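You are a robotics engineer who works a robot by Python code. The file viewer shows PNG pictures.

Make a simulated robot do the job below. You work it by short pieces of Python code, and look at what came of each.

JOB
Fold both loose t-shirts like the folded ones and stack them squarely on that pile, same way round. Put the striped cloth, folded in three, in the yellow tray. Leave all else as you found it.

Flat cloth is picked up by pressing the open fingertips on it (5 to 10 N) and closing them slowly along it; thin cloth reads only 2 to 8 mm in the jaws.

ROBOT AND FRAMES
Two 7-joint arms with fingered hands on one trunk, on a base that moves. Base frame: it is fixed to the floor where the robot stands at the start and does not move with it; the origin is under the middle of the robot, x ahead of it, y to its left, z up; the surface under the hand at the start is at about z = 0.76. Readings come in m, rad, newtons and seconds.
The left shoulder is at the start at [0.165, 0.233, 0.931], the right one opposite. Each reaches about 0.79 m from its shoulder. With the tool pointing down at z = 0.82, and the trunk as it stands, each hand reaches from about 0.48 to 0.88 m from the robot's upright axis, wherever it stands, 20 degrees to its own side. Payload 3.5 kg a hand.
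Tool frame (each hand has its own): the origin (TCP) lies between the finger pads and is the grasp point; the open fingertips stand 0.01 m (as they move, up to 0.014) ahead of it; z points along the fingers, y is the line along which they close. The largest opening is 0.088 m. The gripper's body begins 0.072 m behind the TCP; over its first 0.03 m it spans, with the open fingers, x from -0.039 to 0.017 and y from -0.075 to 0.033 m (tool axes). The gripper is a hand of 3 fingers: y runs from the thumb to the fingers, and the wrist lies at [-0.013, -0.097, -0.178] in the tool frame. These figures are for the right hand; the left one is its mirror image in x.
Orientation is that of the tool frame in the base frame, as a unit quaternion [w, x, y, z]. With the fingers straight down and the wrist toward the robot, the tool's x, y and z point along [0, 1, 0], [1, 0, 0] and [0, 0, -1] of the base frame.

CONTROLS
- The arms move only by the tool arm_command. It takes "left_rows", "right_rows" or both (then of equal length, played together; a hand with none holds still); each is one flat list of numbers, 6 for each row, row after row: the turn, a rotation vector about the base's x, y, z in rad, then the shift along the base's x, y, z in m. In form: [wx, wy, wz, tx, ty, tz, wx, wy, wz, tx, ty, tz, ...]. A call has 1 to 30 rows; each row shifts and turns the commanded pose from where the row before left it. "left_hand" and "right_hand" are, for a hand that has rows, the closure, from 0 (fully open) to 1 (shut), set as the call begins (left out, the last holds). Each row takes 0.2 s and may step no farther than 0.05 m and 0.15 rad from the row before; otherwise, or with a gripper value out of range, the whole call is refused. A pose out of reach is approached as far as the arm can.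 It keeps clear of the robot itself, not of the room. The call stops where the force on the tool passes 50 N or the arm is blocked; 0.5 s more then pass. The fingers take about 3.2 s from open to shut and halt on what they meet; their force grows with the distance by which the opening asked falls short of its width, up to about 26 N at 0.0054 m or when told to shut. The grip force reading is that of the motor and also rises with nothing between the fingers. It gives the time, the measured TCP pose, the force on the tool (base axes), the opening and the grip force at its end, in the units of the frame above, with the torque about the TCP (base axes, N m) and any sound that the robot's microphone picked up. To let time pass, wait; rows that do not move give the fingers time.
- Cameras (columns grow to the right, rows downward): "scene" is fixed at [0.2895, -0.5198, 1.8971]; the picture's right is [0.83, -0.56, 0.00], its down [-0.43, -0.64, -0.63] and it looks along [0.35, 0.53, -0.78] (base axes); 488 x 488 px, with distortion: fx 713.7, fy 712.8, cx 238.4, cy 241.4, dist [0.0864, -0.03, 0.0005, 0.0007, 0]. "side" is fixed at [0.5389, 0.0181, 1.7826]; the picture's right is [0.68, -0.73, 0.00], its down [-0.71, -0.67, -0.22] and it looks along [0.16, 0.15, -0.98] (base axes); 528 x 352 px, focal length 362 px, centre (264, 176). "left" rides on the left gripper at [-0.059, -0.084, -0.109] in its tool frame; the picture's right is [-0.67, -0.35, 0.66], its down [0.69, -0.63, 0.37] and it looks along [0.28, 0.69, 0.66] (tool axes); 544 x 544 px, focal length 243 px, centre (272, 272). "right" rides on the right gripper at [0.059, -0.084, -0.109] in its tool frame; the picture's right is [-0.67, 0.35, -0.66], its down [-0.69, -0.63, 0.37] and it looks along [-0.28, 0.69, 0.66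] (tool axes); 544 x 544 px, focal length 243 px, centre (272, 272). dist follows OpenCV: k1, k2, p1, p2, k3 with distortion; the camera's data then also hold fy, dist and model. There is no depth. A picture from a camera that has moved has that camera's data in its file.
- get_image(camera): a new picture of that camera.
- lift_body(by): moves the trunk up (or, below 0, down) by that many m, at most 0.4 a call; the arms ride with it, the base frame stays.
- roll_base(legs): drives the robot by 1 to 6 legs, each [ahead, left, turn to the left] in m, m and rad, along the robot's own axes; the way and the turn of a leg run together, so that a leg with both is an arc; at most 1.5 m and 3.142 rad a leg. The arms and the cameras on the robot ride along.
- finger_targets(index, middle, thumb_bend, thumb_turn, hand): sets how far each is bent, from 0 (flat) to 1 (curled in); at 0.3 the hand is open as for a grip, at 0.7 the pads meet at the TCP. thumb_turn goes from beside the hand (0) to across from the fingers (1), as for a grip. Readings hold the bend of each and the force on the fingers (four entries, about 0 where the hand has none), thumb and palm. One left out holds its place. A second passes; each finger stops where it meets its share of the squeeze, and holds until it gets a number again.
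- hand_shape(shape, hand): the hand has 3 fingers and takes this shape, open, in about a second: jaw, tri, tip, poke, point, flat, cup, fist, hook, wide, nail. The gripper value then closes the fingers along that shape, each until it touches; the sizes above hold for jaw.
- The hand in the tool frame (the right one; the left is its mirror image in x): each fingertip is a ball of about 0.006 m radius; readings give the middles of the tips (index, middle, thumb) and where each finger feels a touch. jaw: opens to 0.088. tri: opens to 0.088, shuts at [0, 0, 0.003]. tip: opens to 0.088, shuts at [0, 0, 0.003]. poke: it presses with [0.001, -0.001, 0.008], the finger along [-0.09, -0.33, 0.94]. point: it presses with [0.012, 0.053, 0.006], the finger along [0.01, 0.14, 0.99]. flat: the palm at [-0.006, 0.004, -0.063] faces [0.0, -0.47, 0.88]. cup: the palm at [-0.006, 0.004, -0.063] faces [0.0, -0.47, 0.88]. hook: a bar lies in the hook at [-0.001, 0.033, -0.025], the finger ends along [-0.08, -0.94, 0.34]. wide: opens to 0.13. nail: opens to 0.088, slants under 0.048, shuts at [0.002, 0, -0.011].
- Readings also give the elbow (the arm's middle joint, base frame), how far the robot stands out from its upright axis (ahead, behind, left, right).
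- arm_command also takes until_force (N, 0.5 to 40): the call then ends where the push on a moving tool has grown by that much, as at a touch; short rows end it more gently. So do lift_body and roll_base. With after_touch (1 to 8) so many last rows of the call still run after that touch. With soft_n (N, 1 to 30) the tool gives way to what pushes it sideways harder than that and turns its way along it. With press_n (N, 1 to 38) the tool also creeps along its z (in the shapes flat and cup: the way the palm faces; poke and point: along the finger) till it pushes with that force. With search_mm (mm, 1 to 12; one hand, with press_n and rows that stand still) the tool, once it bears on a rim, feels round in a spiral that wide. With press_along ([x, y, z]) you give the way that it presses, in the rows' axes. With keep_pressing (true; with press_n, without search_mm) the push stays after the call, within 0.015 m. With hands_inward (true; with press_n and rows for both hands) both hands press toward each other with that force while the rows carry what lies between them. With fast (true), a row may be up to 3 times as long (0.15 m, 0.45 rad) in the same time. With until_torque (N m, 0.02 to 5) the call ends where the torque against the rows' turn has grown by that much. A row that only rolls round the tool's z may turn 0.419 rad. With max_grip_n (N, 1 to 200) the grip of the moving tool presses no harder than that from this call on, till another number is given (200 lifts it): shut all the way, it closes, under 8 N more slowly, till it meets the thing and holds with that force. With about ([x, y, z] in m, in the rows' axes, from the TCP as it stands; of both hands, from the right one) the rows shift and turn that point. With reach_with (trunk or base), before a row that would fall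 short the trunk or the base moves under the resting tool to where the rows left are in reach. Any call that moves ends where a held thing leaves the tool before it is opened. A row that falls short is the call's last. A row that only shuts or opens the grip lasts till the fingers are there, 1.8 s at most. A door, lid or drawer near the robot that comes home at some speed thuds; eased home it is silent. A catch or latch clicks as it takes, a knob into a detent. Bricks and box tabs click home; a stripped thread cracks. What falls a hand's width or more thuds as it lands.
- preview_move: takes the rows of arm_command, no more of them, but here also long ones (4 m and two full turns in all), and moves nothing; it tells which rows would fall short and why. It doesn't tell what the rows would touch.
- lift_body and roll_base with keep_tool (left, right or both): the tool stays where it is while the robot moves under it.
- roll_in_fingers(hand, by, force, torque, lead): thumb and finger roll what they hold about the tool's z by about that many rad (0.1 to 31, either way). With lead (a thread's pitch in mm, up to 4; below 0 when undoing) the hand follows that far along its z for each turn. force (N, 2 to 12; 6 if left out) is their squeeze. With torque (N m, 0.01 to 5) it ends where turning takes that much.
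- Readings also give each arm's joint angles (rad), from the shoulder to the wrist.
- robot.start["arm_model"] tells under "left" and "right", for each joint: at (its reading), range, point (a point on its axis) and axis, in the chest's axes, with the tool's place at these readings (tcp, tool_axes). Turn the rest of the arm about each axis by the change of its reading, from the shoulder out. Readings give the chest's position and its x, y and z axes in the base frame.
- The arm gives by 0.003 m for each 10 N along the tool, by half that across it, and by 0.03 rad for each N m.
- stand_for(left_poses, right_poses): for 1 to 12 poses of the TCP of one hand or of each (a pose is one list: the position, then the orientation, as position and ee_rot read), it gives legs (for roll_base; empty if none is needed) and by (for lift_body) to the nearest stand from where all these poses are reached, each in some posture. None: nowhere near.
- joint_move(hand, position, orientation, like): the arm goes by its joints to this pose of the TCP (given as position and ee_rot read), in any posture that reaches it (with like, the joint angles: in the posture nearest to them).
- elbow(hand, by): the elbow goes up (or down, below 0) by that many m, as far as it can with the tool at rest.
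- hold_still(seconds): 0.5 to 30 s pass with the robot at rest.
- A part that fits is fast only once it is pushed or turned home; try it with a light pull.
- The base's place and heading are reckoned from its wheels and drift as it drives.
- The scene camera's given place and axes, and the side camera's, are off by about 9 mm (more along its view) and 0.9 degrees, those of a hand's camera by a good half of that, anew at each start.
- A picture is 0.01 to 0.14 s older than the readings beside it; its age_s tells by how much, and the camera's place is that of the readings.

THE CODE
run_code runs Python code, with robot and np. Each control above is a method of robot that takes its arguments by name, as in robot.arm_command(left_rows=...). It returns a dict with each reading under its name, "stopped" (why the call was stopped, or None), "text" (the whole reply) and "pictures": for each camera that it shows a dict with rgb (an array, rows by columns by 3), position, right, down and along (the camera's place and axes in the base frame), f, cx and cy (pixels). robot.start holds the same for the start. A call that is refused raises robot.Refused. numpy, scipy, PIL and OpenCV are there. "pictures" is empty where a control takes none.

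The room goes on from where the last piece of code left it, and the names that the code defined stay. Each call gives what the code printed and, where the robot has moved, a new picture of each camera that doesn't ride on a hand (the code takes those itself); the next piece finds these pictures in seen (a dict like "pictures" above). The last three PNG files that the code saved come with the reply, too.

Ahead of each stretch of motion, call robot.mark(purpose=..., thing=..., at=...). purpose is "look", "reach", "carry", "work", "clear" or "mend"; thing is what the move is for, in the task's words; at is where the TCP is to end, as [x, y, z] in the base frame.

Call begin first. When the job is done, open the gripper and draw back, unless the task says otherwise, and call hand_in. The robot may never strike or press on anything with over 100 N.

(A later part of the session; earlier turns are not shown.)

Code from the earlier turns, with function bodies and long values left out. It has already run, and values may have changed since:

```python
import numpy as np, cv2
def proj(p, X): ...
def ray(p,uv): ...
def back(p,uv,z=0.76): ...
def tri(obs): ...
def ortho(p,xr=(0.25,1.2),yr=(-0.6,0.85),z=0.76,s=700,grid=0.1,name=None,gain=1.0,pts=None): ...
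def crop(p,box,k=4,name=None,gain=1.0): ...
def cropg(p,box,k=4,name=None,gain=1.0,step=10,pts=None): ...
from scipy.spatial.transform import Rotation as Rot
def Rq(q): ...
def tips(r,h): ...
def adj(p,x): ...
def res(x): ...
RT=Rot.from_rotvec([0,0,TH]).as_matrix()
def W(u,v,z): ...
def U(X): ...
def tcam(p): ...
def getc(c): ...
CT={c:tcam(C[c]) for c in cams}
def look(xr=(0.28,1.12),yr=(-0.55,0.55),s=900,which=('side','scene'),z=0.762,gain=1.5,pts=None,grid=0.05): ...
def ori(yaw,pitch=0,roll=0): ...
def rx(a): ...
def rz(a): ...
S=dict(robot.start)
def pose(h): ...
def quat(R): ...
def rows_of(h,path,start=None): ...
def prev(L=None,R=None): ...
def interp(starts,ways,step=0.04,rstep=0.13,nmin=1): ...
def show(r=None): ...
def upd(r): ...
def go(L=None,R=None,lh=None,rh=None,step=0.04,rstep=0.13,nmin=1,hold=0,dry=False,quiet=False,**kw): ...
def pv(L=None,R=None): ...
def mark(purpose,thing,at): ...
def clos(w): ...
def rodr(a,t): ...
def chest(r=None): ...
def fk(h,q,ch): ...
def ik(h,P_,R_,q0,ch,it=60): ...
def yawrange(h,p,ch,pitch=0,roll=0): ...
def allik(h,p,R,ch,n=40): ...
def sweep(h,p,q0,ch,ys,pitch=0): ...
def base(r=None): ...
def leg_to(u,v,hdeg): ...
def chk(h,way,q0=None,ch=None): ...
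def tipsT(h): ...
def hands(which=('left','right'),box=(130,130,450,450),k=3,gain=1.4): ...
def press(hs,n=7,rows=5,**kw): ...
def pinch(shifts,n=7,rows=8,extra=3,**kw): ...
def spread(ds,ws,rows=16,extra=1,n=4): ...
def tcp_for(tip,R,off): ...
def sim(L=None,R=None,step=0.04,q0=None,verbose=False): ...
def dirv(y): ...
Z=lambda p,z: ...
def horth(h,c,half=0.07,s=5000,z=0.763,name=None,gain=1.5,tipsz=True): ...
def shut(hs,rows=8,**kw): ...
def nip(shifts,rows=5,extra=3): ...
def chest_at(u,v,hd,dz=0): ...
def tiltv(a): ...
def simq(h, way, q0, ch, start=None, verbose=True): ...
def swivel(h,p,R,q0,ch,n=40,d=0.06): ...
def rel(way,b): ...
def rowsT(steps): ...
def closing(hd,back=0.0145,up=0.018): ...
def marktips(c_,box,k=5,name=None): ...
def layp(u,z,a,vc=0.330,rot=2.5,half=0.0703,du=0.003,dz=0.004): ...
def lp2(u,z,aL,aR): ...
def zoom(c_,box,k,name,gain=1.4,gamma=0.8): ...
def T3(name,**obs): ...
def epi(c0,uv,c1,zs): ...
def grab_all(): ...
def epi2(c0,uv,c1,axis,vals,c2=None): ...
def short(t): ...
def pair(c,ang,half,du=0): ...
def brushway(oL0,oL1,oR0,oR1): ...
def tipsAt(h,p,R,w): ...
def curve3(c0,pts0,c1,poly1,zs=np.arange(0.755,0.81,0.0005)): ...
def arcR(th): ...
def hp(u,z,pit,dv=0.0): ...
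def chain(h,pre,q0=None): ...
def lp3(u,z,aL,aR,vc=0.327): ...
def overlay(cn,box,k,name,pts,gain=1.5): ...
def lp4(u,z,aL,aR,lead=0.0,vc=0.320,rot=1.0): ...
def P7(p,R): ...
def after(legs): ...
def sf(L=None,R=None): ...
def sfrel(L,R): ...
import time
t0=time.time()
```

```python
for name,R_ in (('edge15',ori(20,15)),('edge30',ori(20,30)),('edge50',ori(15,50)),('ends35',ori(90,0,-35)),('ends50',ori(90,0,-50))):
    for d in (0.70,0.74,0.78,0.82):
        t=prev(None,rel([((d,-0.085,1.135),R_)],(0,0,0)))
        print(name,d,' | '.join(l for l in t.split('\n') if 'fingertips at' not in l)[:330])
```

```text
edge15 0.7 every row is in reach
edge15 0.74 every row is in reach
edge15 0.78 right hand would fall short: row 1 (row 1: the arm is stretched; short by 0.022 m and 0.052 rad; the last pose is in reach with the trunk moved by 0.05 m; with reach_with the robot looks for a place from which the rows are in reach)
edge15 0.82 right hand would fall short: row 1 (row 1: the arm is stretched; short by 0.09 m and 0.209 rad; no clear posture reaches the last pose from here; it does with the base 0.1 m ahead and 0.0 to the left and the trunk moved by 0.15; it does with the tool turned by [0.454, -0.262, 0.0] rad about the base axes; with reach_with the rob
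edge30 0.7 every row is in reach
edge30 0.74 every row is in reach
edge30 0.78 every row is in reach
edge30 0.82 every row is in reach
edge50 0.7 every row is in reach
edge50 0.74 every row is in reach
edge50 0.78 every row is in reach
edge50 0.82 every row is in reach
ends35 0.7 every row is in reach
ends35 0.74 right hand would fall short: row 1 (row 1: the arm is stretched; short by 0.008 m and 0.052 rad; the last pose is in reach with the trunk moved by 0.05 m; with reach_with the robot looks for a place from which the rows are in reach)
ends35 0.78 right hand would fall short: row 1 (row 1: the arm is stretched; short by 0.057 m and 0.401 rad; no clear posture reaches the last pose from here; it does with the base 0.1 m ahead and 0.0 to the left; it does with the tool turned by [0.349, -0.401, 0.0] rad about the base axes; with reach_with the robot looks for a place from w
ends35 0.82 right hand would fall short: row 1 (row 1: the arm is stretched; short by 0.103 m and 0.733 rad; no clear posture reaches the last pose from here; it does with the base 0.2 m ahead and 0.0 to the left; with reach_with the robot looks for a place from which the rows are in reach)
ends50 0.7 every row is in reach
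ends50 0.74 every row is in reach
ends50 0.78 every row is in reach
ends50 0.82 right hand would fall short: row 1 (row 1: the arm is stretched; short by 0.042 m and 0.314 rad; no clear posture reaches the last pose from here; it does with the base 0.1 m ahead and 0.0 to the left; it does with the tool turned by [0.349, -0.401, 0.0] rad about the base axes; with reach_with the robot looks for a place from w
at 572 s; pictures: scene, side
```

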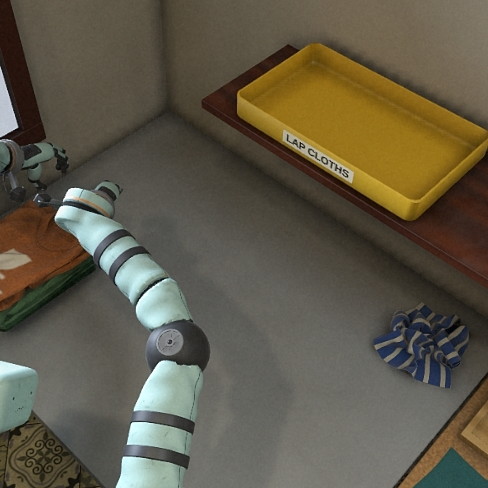

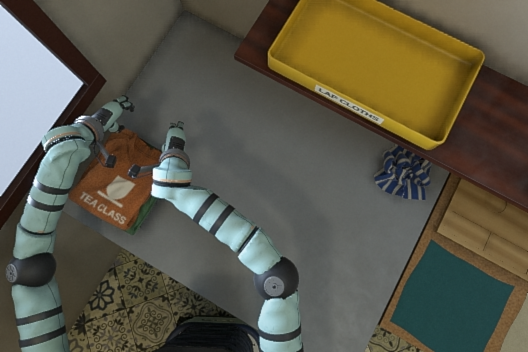

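```python
def camAt(h,p,R_):
    c0=CT[h]; p0,R0=pose(h); Q=R_@R0.T; c=dict(c0)
    c['position']=np.array(p)+Q@(c0['position']-p0)
    for k in ('right','down','along'): c[k]=Q@c0[k]
    return c
grab_all()
obs={'A':('left',(0.5104,-0.0736,0.7901),ori(-97,14,0),(60,60),[(752,155),(760,105),(795,55),(838,0)]),
'C':('left',(0.5351,0.0202,0.835),ori(-86,-4,0),(60,20),[(712,160),(712,140),(728,75),(770,15),(790,0)]),
'D':('left',(0.5138,-0.0771,0.8494),ori(-90.2,9.7,0),(60,60),[(845,245),(838,215),(858,150),(900,105),(960,45)]),
'E':('right',(0.5056,-0.1402,0.8304),ori(90,0,0),(60,60),[(122,157),(137,130),(115,65),(65,0)])}
cams={}
for k,(h,p,R_,o,pts) in obs.items():
    c_=camAt(h,p,R_); cams[k]=c_; print(k,np.round(c_['position'],3))
    for x,y in pts:
        d=ray(c_,np.array([o[0]+x/2,o[1]+y/2])); P0=c_['position']
        # closest approach to the base axis in plan view
        a=np.array([0.069,-0.080]); t=((a-P0[:2])@d[:2])/(d[:2]@d[:2]); X=P0+t*d
        print('  dir',np.round(d/np.linalg.norm(d),2),'nearest to axis',np.round(X-[0.069,-0.08,0],3),' at z=.3',np.round(P0+d*(0.3-P0[2])/d[2]-[0.069,-0.08,0],2),' z=.74',np.round(P0+d*(0.74-P0[2])/d[2]-[0.069,-0.08,0],2))
zoom('side',(120,230,340,352),4,'z_side.png',gain=2.5)
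zoom('scene',(0,330,160,488),5,'z_scene.png',gain=1.3)
```

```text
A [0.466 0.035 0.874]
  dir [-0.5  -0.7  -0.51] nearest to axis [ 0.207 -0.149  0.682]  at z=.3 [-0.17 -0.67  0.3 ]  z=.74 [ 0.26 -0.07  0.74]
  dir [-0.55 -0.7  -0.46] nearest to axis [ 0.191 -0.149  0.701]  at z=.3 [-0.29 -0.76  0.3 ]  z=.74 [ 0.24 -0.09  0.74]
  dir [-0.6  -0.68 -0.43] nearest to axis [ 0.166 -0.147  0.708]  at z=.3 [-0.4  -0.79  0.3 ]  z=.74 [ 0.21 -0.1   0.74]
  dir [-0.65 -0.65 -0.41] nearest to axis [ 0.142 -0.141  0.714]  at z=.3 [-0.52 -0.8   0.3 ]  z=.74 [ 0.18 -0.1   0.74]
C [0.473 0.087 0.947]
  dir [-0.39 -0.67 -0.62] nearest to axis [ 0.228 -0.134  0.668]  at z=.3 [-0.   -0.53  0.3 ]  z=.74 [ 0.27 -0.06  0.74]
  dir [-0.41 -0.68 -0.6 ] nearest to axis [ 0.225 -0.134  0.68 ]  at z=.3 [-0.03 -0.56  0.3 ]  z=.74 [ 0.27 -0.07  0.74]
  dir [-0.46 -0.7  -0.55] nearest to axis [ 0.207 -0.135  0.707]  at z=.3 [-0.13 -0.65  0.3 ]  z=.74 [ 0.23 -0.09  0.74]
  dir [-0.51 -0.68 -0.52] nearest to axis [ 0.179 -0.134  0.717]  at z=.3 [-0.23 -0.68  0.3 ]  z=.74 [ 0.2  -0.1   0.74]
  dir [-0.53 -0.67 -0.52] nearest to axis [ 0.169 -0.133  0.715]  at z=.3 [-0.25 -0.67  0.3 ]  z=.74 [ 0.19 -0.1   0.74]
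D [0.457 0.019 0.941]
  dir [-0.4  -0.58 -0.71] nearest to axis [ 0.216 -0.15   0.64 ]  at z=.3 [ 0.02 -0.43  0.3 ]  z=.74 [ 0.27 -0.07  0.74]
  dir [-0.42 -0.61 -0.67] nearest to axis [ 0.214 -0.15   0.665]  at z=.3 [-0.02 -0.48  0.3 ]  z=.74 [ 0.26 -0.08  0.74]
  dir [-0.49 -0.62 -0.62] nearest to axis [ 0.193 -0.151  0.693]  at z=.3 [-0.12 -0.55  0.3 ]  z=.74 [ 0.23 -0.1   0.74]
  dir [-0.54 -0.6  -0.59] nearest to axis [ 0.168 -0.149  0.698]  at z=.3 [-0.19 -0.56  0.3 ]  z=.74 [ 0.21 -0.11  0.74]
  dir [-0.59 -0.58 -0.56] nearest to axis [ 0.14  -0.144  0.706]  at z=.3 [-0.29 -0.56  0.3 ]  z=.74 [ 0.18 -0.11  0.74]
E [ 0.457 -0.22   0.937]
  dir [-0.39  0.63 -0.67] nearest to axis [0.217 0.135 0.642]  at z=.3 [0.02 0.46 0.3 ]  z=.74 [0.27 0.04 0.74]
  dir [-0.4   0.66 -0.64] nearest to axis [0.221 0.135 0.671]  at z=.3 [-0.01  0.52  0.3 ]  z=.74 [0.26 0.06 0.74]
  dir [-0.46  0.67 -0.58] nearest to axis [0.196 0.136 0.695]  at z=.3 [-0.12  0.59  0.3 ]  z=.74 [0.23 0.08 0.74]
  dir [-0.53  0.64 -0.55] nearest to axis [0.162 0.134 0.703]  at z=.3 [-0.23  0.61  0.3 ]  z=.74 [0.2  0.09 0.74]
at 572 s; pictures: z_side.png, z_scene.png
```

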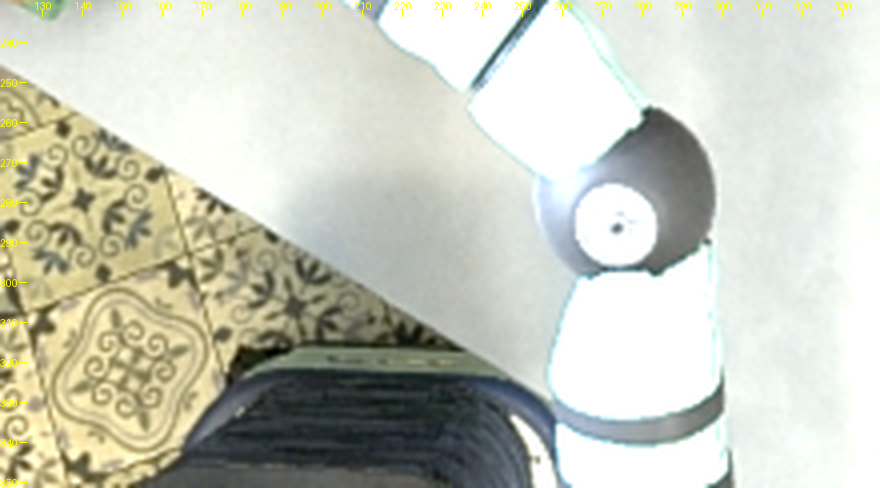

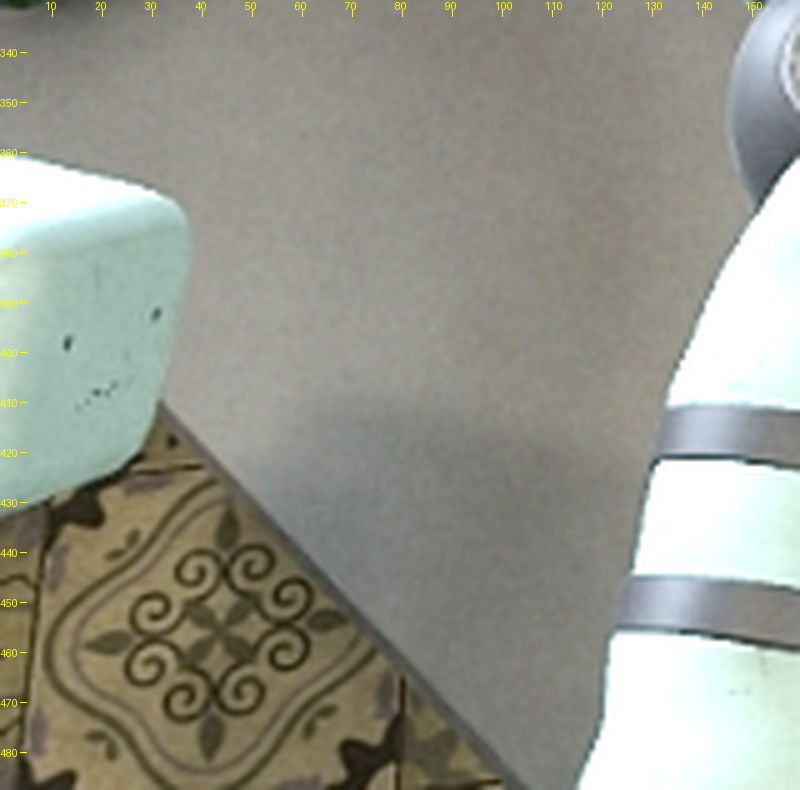

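```python
b=base()
def inb(X): return np.round(rz(-b[2])@(X-np.array([b[0],b[1],0])),3)
for uv,zs in (((215,346),(0.6,0.65,0.7)),((215,323),(0.2,0.3,0.4)),((215,316),(0.1,0.2,0.3))):
    print(uv,[inb(back(CT['side'],np.array(uv,float),z)).tolist() for z in zs])
X,res=tri([(cams['A'],np.array([60+760/2,60+105/2])),(cams['C'],np.array([60+728/2,20+75/2])),(cams['D'],np.array([60+858/2,60+150/2]))]); print(X-[0.069,-0.08,0],res)
X,res=tri([(cams['C'],np.array([60+712/2,20+140/2])),(cams['D'],np.array([60+838/2,60+215/2]))]); print(X-[0.069,-0.08,0],res)
# wooden table's near edge
ortho(CT['side'],(0.25,1.1),(-0.95,-0.30),0.761,1100,0.05,'o_side.png',1.5,None)
```

```text
(215, 346) [[0.233, -0.049, 0.6], [0.244, -0.055, 0.65], [0.256, -0.061, 0.7]]
(215, 323) [[0.227, 0.002, 0.2], [0.245, -0.01, 0.3], [0.262, -0.021, 0.4]]
(215, 316) [[0.238, 0.016, 0.1], [0.254, 0.004, 0.2], [0.27, -0.008, 0.3]]
[ 0.214  -0.1228  0.7189] [np.float64(0.0014337201710581352), np.float64(0.0018851084920753253), np.float64(0.0014156478221966152)]
[ 0.22   -0.1417  0.6737] [np.float64(0.00042284016437533546), np.float64(0.0004228401643753461)]
at 572 s; pictures: o_side.png
```

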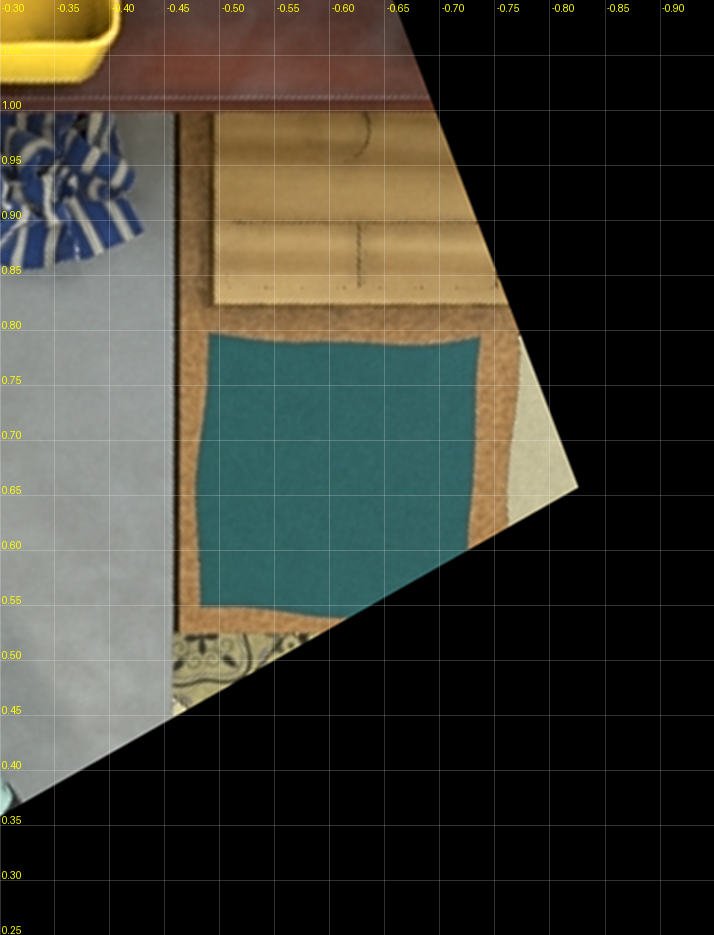

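```python
b=base()
def fromb(x,y,z,R_): return (np.array([b[0],b[1],0])+rz(b[2])@np.array([x,y,z]),rz(b[2])@R_)
L=[fromb(0.76,0.13,0.925,ori(-24,8)),fromb(0.70,0.07,0.90,ori(-27,2))]
R=[fromb(0.745,-0.005,0.92,ori(15,4)),fromb(0.70,-0.065,0.90,ori(29,2))]
print(L[1][0],R[1][0])
sim(L=L,R=R)
ch2=chest_at(0.08,-0.355,0)
for h,w,tg in (('left',L,((0.88,-0.29,0.80),ori(-27,2))),('right',R,((0.89,-0.41,0.80),ori(29,2)))):
    q=simq(h,w,np.array(S[h+'_joint angles']),chest()); simq(h,[tg,(Z(tg[0],0.771),tg[1])],q,ch2)
print(leg_to(0.08,-0.355,0))
```

```text
[0.5863 0.2047 0.9   ] [0.6484 0.0849 0.9   ]
 left: maxerr 0.000 elbow zmin 0.964 v[0.32,0.33] end [0.24 0.33 0.96] wrist zmin 1.07 zmax 1.09 umax 0.51 vmax 0.35 qend [ 1.93  0.87 -0.9   1.44  1.73 -1.64  1.  ] q4[0.92,1.44]
 right: maxerr 0.000 elbow zmin 1.021 v[-0.28,-0.16] end [ 0.54 -0.28  1.02] wrist zmin 1.07 zmax 1.09 umax 0.60 vmax 0.12 qend [ 2.15  0.96 -1.29  1.43  1.87 -1.33  0.89] q4[0.96,1.43]
8 rows: every row is in reach
   left: err 0.000 elb z[0.96,0.97] v[0.33,0.33] end [0.24 0.33 0.96] wrist vmax 0.33 end [0.48 0.22 1.07] q [ 1.93  0.87 -0.9   1.44  1.73 -1.64  1.  ]
   left: err 0.000 elb z[0.91,0.96] v[-0.09,-0.04] end [ 0.55 -0.09  0.91] wrist vmax -0.23 end [ 0.79 -0.23  0.95] q [ 1.82  0.57 -0.91  0.85  1.49 -1.25  0.51]
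   right: err 0.000 elb z[1.02,1.04] v[-0.28,-0.16] end [ 0.54 -0.28  1.02] wrist vmax 0.12 end [ 0.6  -0.01  1.07] q [ 2.15  0.96 -1.29  1.43  1.87 -1.33  0.89]
   right: err 0.000 elb z[0.94,1.01] v[-0.67,-0.60] end [ 0.55 -0.6   0.94] wrist vmax -0.47 end [ 0.81 -0.47  0.95] q [ 1.97  0.55 -1.26  0.69  1.8  -1.07  0.35]
[0.039281246122015244, -0.19161373663893583, -0.4787438741107513]
at 572 s; pictures: scene, side
```

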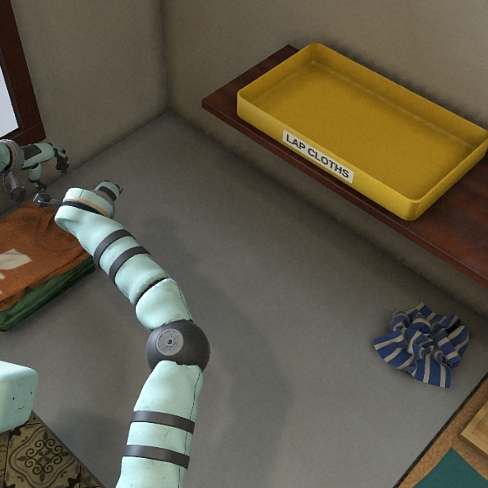

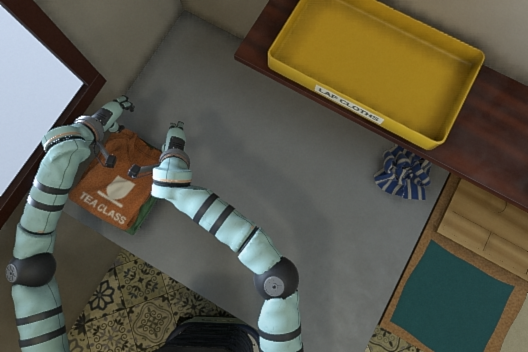

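```python
for k,uv in (('D',(60+640/2,60+68/2)),('D',(60+600/2,60+70/2)),('A',(60+595/2,60+138/2)),('A',(60+650/2,60+75/2)),('D',(60+400/2,60+255/2)),('D',(60+545/2,60+85/2))):
    print(k,uv,np.round(back(cams[k],np.array(uv),0.0),2))
```

```text
D (380.0, 94.0) [-0.52 -2.04  0.  ]
D (360.0, 95.0) [-0.52 -2.34  0.  ]
A (357.5, 129.0) [-0.53 -2.08 -0.  ]
A (385.0, 97.5) [-0.83 -2.06  0.  ]
D (260.0, 187.5) [ 0.67 -2.79  0.  ]
D (332.5, 102.5) [-0.45 -2.76  0.  ]
at 572 s; pictures: none, as the robot has not moved
```

```python
mark('reach','striped cloth, near corners',(0.88,-0.29,0.771))
go(L=L,R=R,lh=clos(0.026),rh=clos(0.026),quiet=True)
upd(robot.roll_base(legs=[leg_to(0.078,-0.355,0)])); show(); print(base())
grab_all()
look((0.33,0.70),(0.13,0.50),s=2400,z=0.825,which=('side',))
hands(box=(130,60,450,380),k=3)
```

```text
t=577.1 stopped=None
 left: p=[ 0.7763 -0.2822  0.9001] F=[0.4 0.7 0.5] w=0.0266 g=0.0 ff=[0.0, 0.0, 0.0, 0.0, 0.1, 0.1] elb=[ 0.521 -0.011  0.972] q=[ 1.95  0.89 -0.93  1.46  1.74 -1.62  1.01]
 right: p=[ 0.7762 -0.4172  0.8992] F=[-1.9 -0.2  0.5] w=0.0251 g=0.2 ff=[0.0, 0.0, 0.0, 0.0, 0.1, 0.1] elb=[ 0.507 -0.697  1.026] q=[ 2.17  0.97 -1.3   1.45  1.87 -1.33  0.9 ] ['stops so far: 1']
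(np.float64(0.073601040470757), np.float64(-0.3506026908647764), np.float64(0.04262084703509999))
at 577 s; pictures: scene, side, o_side.png, h_left.png, h_right.png
```

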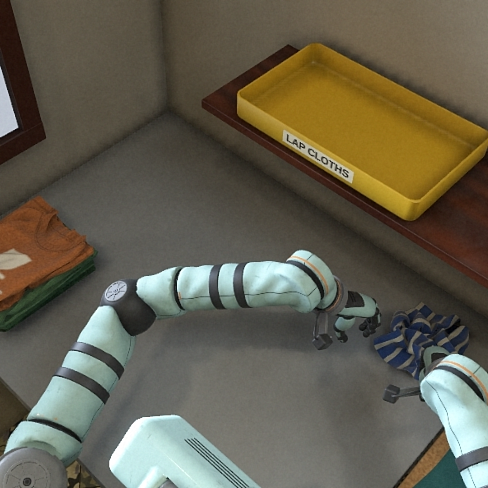

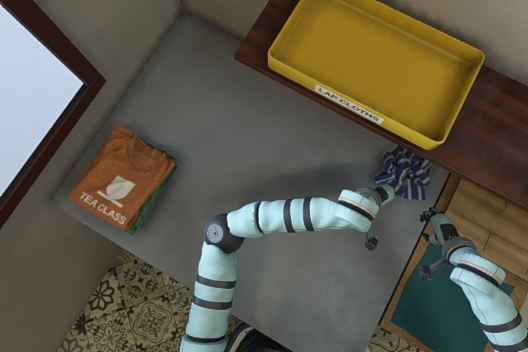

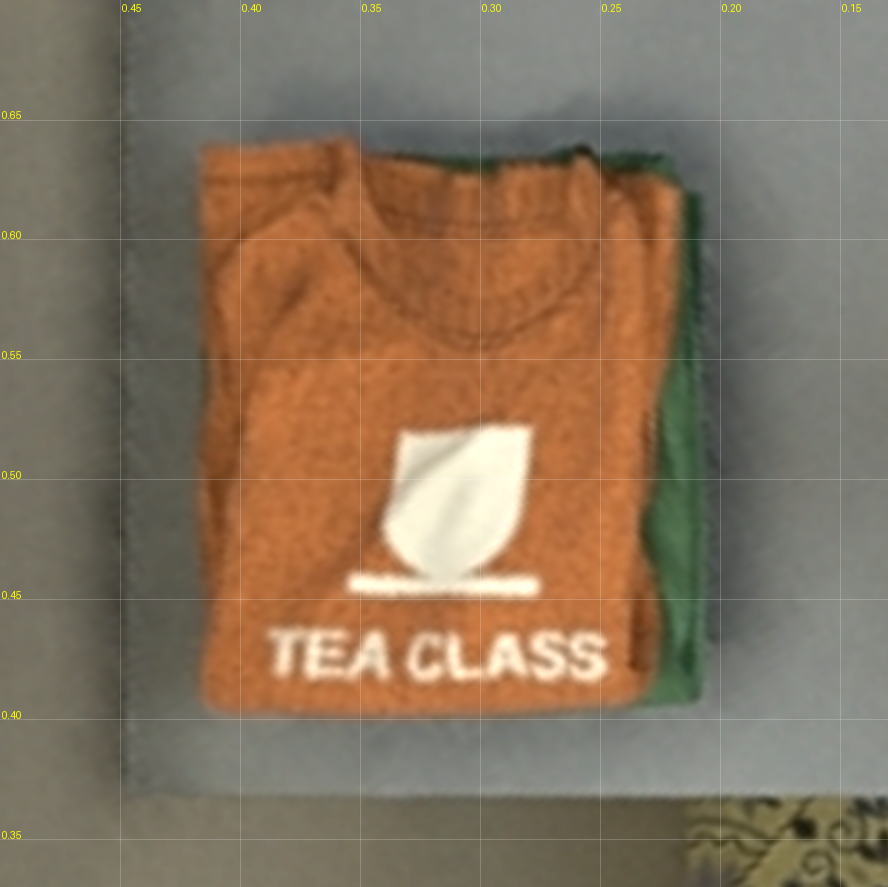

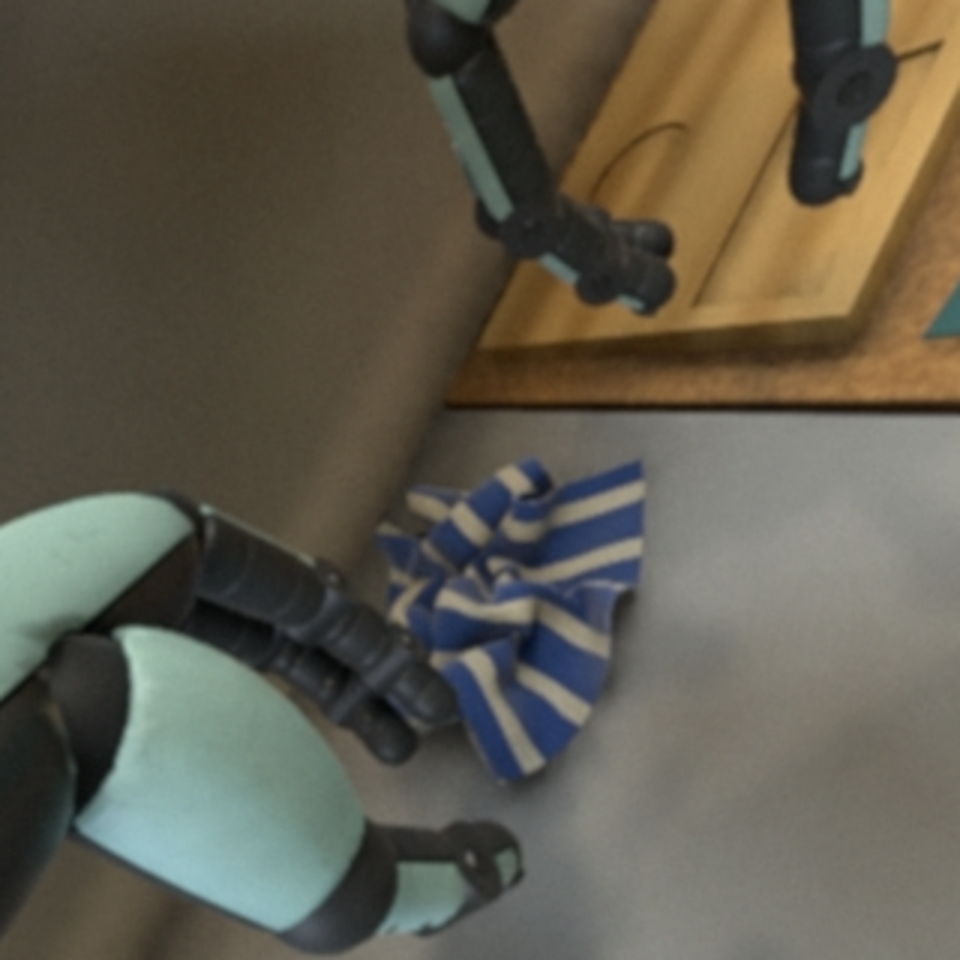

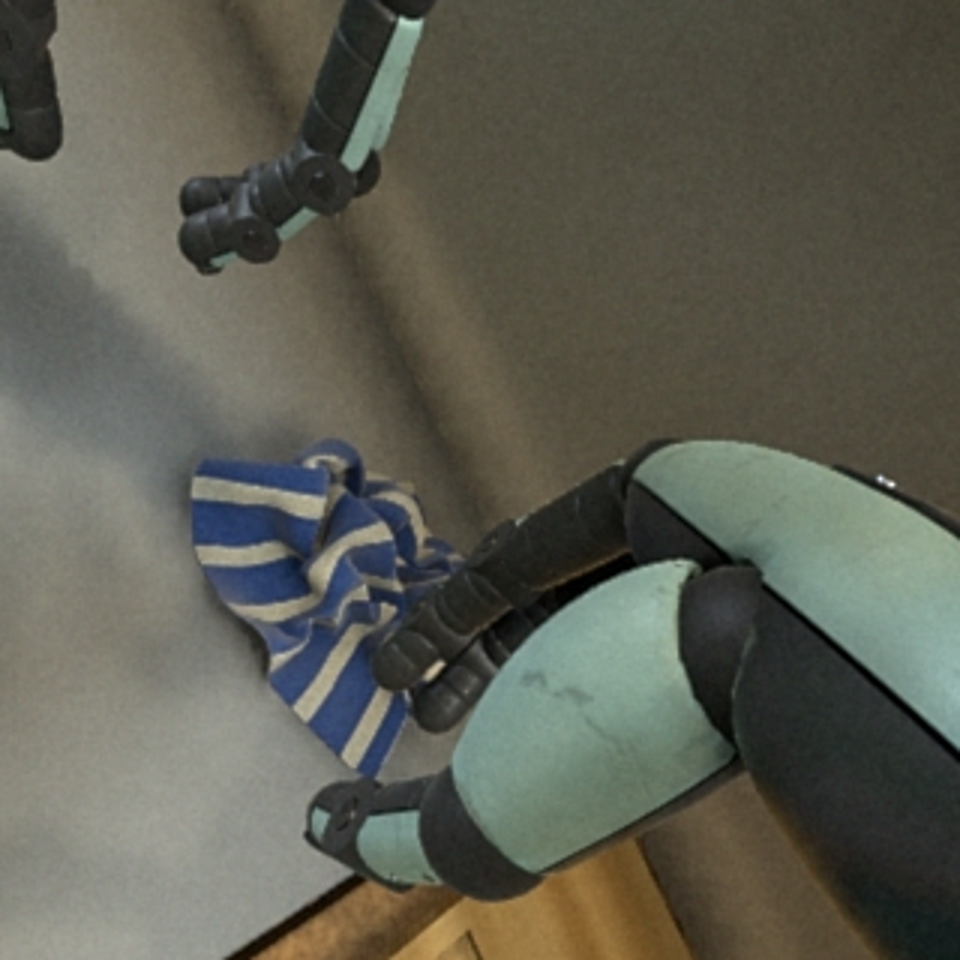

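```python
T3('NR corner',left=(343.7,213),right=(254.3,319))
T3('stripe 7',left=(344.7,223.7),right=(247,314))
T3('stripe 6',left=(344,242),right=(230,297.5))
T3('stripe 3',left=(324.3,298.3),right=(196,245))
T3('stripe 2',left=(308.3,316.7),right=(194,222.7))
T3('NL ridge',left=(298.3,320.3),right=(196.7,214))
T3('stripe2 inner',left=(288,277),right=(238,229))
T3('NR scene',scene=(450,387.5),left=(343.7,213))
print('side corner',[np.round(back(CT['side'],np.array((373.5,176.)),z),3) for z in (0.763,0.775)])
zoom('left',(265,265,335,335),12,'z_left.png',gain=1.8)
```

```text
NR corner [ 0.8822 -0.4293  0.7728] [0.0006 0.0006]
stripe 7 [ 0.8827 -0.42    0.7623] [0.0015 0.0015]
stripe 6 [ 0.8669 -0.3929  0.7657] [0.0008 0.0008]
stripe 3 [ 0.8552 -0.3181  0.7646] [0.0007 0.0007]
stripe 2 [ 0.863  -0.2898  0.7676] [0.0001 0.0001]
NL ridge [ 0.8692 -0.2805  0.7727] [0.0007 0.0007]
stripe2 inner [ 0.8911 -0.3213  0.8025] [0.0014 0.0014]
NR scene [ 0.8843 -0.4307  0.77  ] [0.0004 0.0004]
side corner [array([ 0.878, -0.274,  0.763]), array([ 0.874, -0.272,  0.775])]
at 577 s; pictures: z_left.png
```

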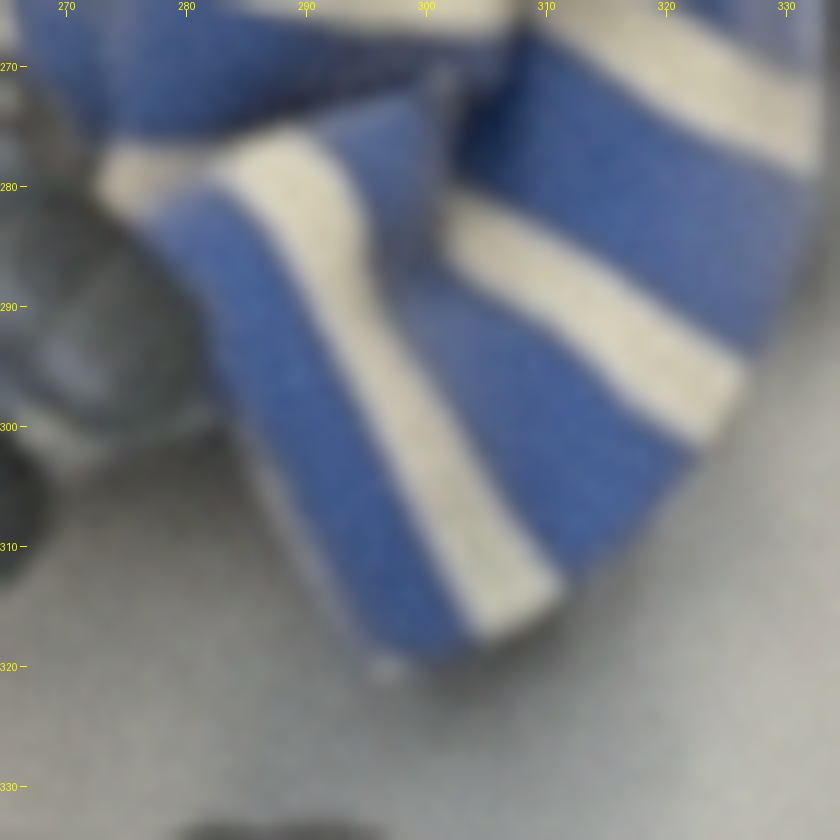

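```python
RcL=ori(-32,14); RcR=ori(27,1)
tl=np.array([0.860,-0.285]); tr=np.array([0.8695,-0.4115])
pL=np.r_[tl+0.0195*np.cos(np.radians(14))*dirv(-32)[:2],0.775]; pR=np.r_[tr+0.019*dirv(27)[:2],0.771]
print(pL,pR,np.round(tipsAt('left',pL,RcL,0.026),3).tolist(),np.round(tipsAt('right',pR,RcR,0.025),3).tolist())
L=[((0.84,-0.285,0.85),ori(-30,10)),(Z(pL,0.812),RcL)]; R=[((0.85,-0.408,0.85),ori(28,2)),(Z(pR,0.805),RcR)]
sim(L=L+[(pL,RcL)],R=R+[(pR,RcR)])
go(L=L,R=R)
horth('left',(0.88,-0.30),half=0.05,s=6000,z=0.767)
horth('right',(0.89,-0.405),half=0.05,s=6000,z=0.765)
```

```text
[ 0.876 -0.295  0.775] [ 0.8864 -0.4029  0.771 ] [[0.89, -0.31, 0.777], [0.897, -0.298, 0.777], [0.861, -0.285, 0.767]] [[0.901, -0.39, 0.768], [0.907, -0.402, 0.768], [0.87, -0.411, 0.768]]
 left: maxerr 0.000 elbow zmin 0.881 v[-0.05,-0.02] end [ 0.53 -0.05  0.88] wrist zmin 0.92 zmax 1.05 umax 0.77 vmax -0.21 qend [ 1.7   0.67 -0.86  1.08  1.37 -1.02  0.45] q4[1.08,1.38]
 right: maxerr 0.000 elbow zmin 0.941 v[-0.68,-0.58] end [ 0.54 -0.58  0.94] wrist zmin 0.95 zmax 1.06 umax 0.80 vmax -0.46 qend [ 1.98  0.52 -1.28  0.64  1.8  -1.09  0.39] q4[0.63,1.29]
6 rows: every row is in reach
t=579.1 stopped=None
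 left: p=[ 0.876  -0.2941  0.8112] F=[-0.8  0.1  0.2] w=0.0266 g=0.0 ff=[0.0, 0.0, 0.0, 0.0, 0.0, 0.0] elb=[ 0.532 -0.047  0.902] q=[ 1.76  0.69 -0.85  1.11  1.41 -1.1   0.49]
 right: p=[ 0.8863 -0.4019  0.8048] F=[-1.2 -1.   0. ] w=0.0251 g=0.1 ff=[0.0, 0.0, 0.0, 0.0, 0.1, 0.0] elb=[ 0.542 -0.591  0.961] q=[ 2.03  0.56 -1.25  0.7   1.8  -1.17  0.45] ["left joints allow a turn about the tool's z of: [0.698, -1.571]", "right joints allow a turn about the tool's z of: [0.873, -0.175]", 'stops so far: 1']
at 579 s; pictures: scene, side, h_left.png, h_right.png
```

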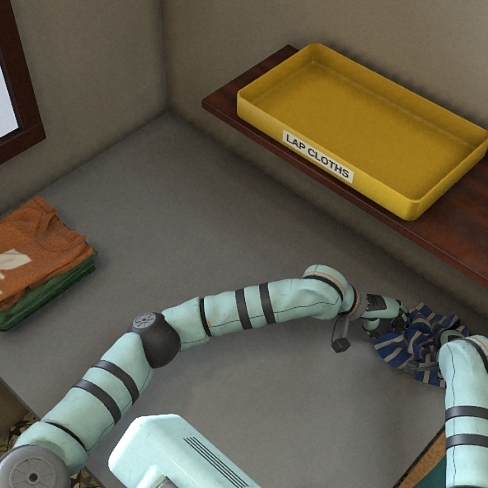

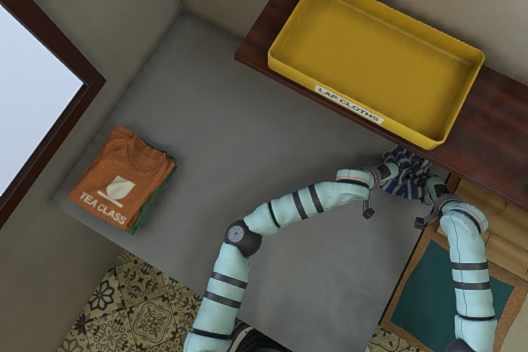

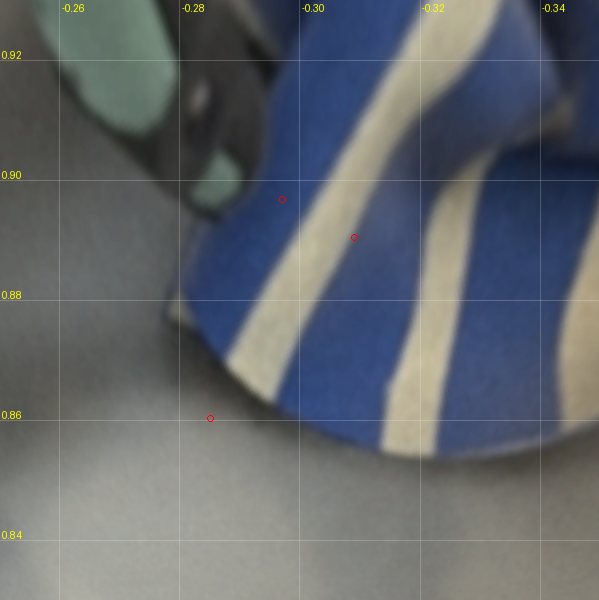

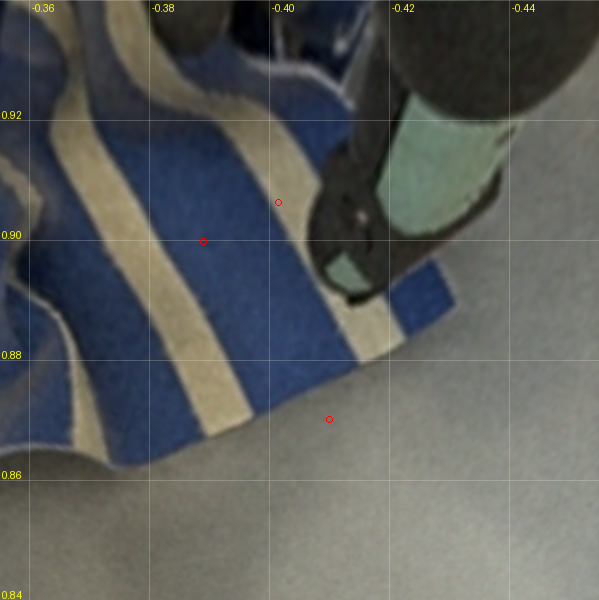

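```python
pL2=pL+np.r_[0.002*dirv(-32)[:2],0.0005]; pR2=pR+np.array([0.001,-0.0015,0.0])
go(L=[(pL2,RcL)],R=[(pR2,RcR)],step=0.012,press_n=6,press_along=[0,0,-1],hold=3)
pinch({'left':0.009*dirv(-32)[:2],'right':0.009*dirv(27)[:2]},n=6,rows=7)
hands(box=(130,130,450,450),k=3)
```

```text
t=580.8 stopped=None
 left: p=[ 0.8771 -0.2963  0.7743] F=[0.5 0.3 8.4] w=0.0262 g=0.1 ff=[0.0, 0.0, 0.0, 0.1, 6.5, 0.1] elb=[ 0.531 -0.05   0.882] q=[ 1.7   0.66 -0.86  1.09  1.35 -1.03  0.46]
 right: p=[ 0.887  -0.4043  0.7704] F=[-1.8 -0.2  4.7] w=0.0264 g=0.0 ff=[0.0, 0.0, 0.1, 0.1, 1.0, 0.1] elb=[ 0.543 -0.592  0.941] q=[ 1.97  0.55 -1.25  0.7   1.76 -1.1   0.42] ["left joints allow a turn about the tool's z of: [0.698, -1.571]", "right joints allow a turn about the tool's z of: [0.873, -0.175]", 'stops so far: 1']
t=583.3 stopped=None
 left: p=[ 0.8846 -0.3014  0.7724] F=[-0.8 -0.1  5.1] w=0.0000 g=26.6 ff=[0.1, 0.1, 0.0, 0.1, 0.0, 0.0] elb=[ 0.533 -0.061  0.883] q=[ 1.72  0.63 -0.86  1.03  1.35 -1.01  0.43]
 right: p=[ 0.896  -0.4002  0.7717] F=[-2.4 -0.8  5.1] w=0.0000 g=26.0 ff=[0.0, 0.1, 0.1, 0.0, 0.1, 0.0] elb=[ 0.543 -0.566  0.941] q=[ 1.99  0.47 -1.22  0.54  1.79 -1.11  0.32] ["left joints allow a turn about the tool's z of: [0.524, -1.396]", "right joints allow a turn about the tool's z of: [0.698, 0.0]", 'stops so far: 1']
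at 583 s; pictures: scene, side, h_left.png, h_right.png
```

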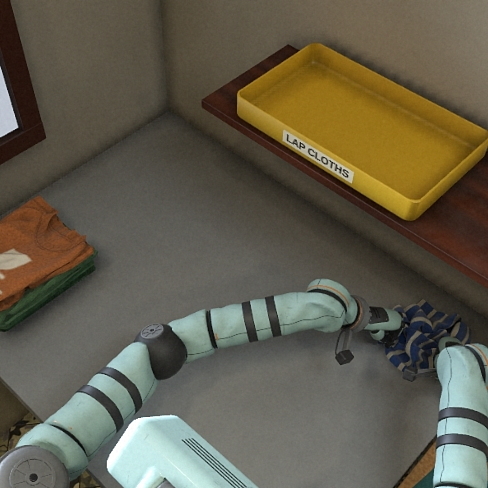

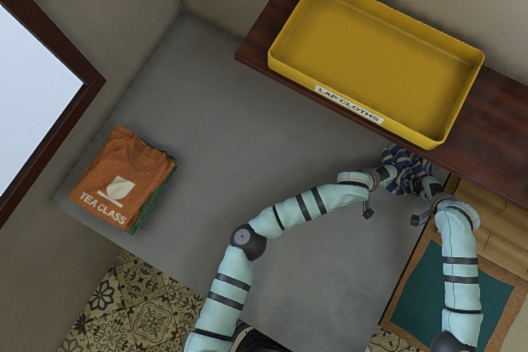

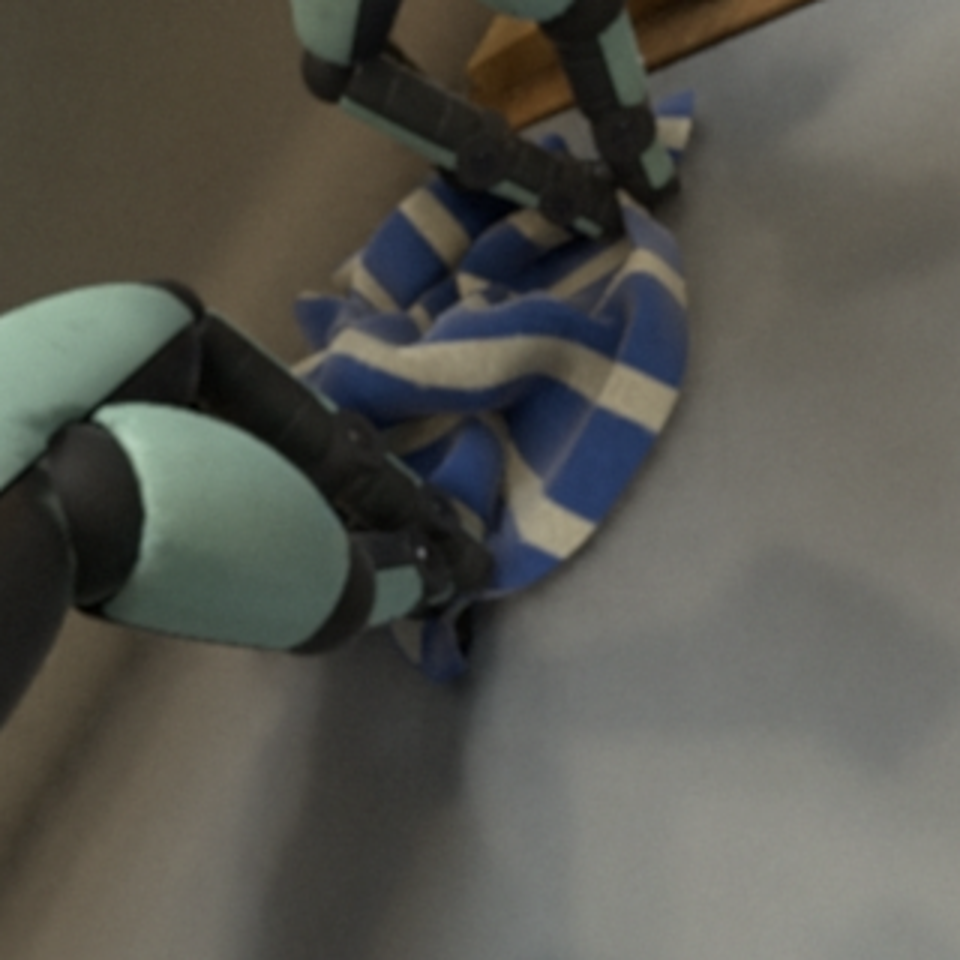

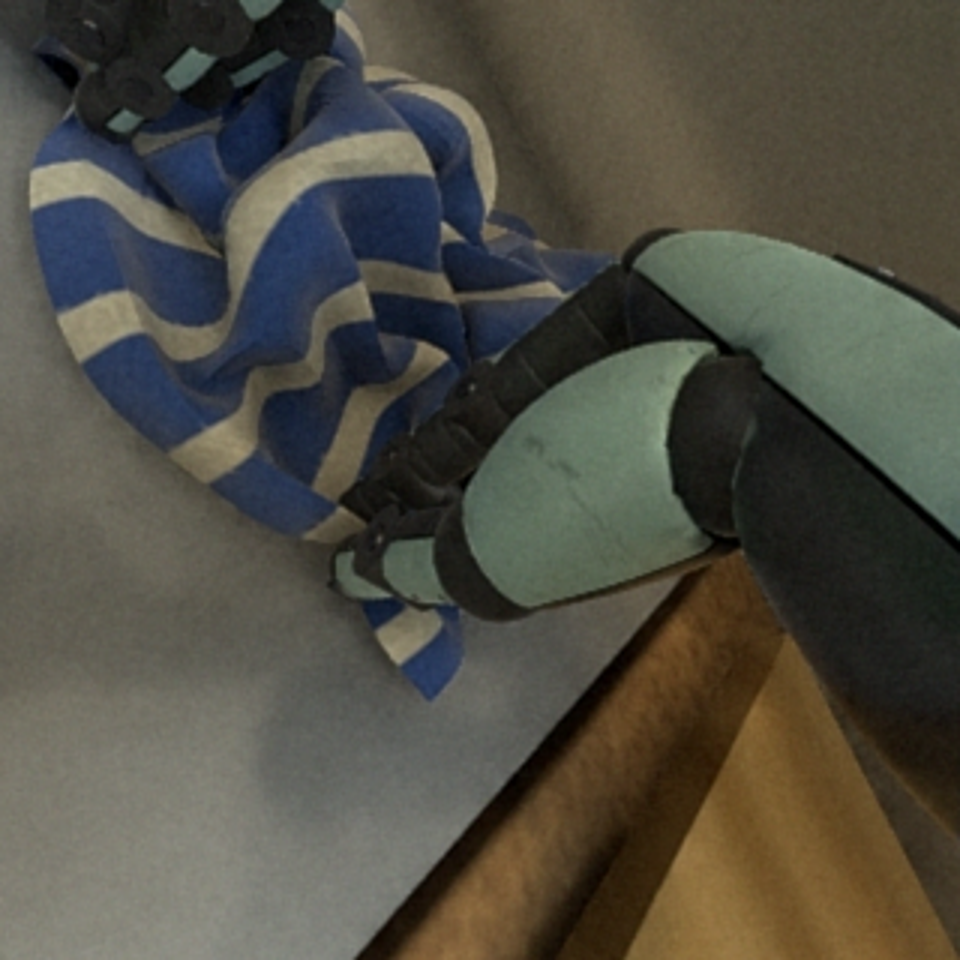

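```python
mark('work','striped cloth, drawing it out and spreading it',(0.68,-0.28,1.10))
print(tipsT('left'),tipsT('right'))
L=[((0.875,-0.297,0.795),ori(-31,14)),((0.845,-0.288,0.835),ori(-28,14))]
R=[((0.883,-0.403,0.795),ori(27,3)),((0.848,-0.408,0.835),ori(26,8))]
go(L=L,R=R,step=0.015)
hands(box=(130,60,470,400),k=3)
```

```text
[[ 0.8796 -0.3039  0.7705]
 [ 0.89   -0.2943  0.7707]
 [ 0.8869 -0.3003  0.7716]] [[ 0.8956 -0.3951  0.7686]
 [ 0.902  -0.4075  0.7678]
 [ 0.8887 -0.404   0.7673]]
t=585.6 stopped=None
 left: p=[ 0.8453 -0.2872  0.8324] F=[ 1.6 -0.6 -0.2] w=0.0000 g=3.0 ff=[0.0, 0.1, 0.1, 0.1, 0.1, 0.0] elb=[ 0.525 -0.02   0.907] q=[ 1.74  0.78 -0.84  1.34  1.36 -1.23  0.76]
 right: p=[ 0.8468 -0.4081  0.833 ] F=[-0.2  0.  -0.4] w=0.0000 g=25.6 ff=[0.0, 0.1, 0.0, 0.0, 0.0, 0.0] elb=[ 0.528 -0.667  0.973] q=[ 2.    0.82 -1.26  1.22  1.61 -1.11  0.79] ["left joints allow a turn about the tool's z of: [1.047, -1.745]", "right joints allow a turn about the tool's z of: [1.571, -0.873]", 'stops so far: 1']
at 586 s; pictures: scene, side, h_left.png, h_right.png
```

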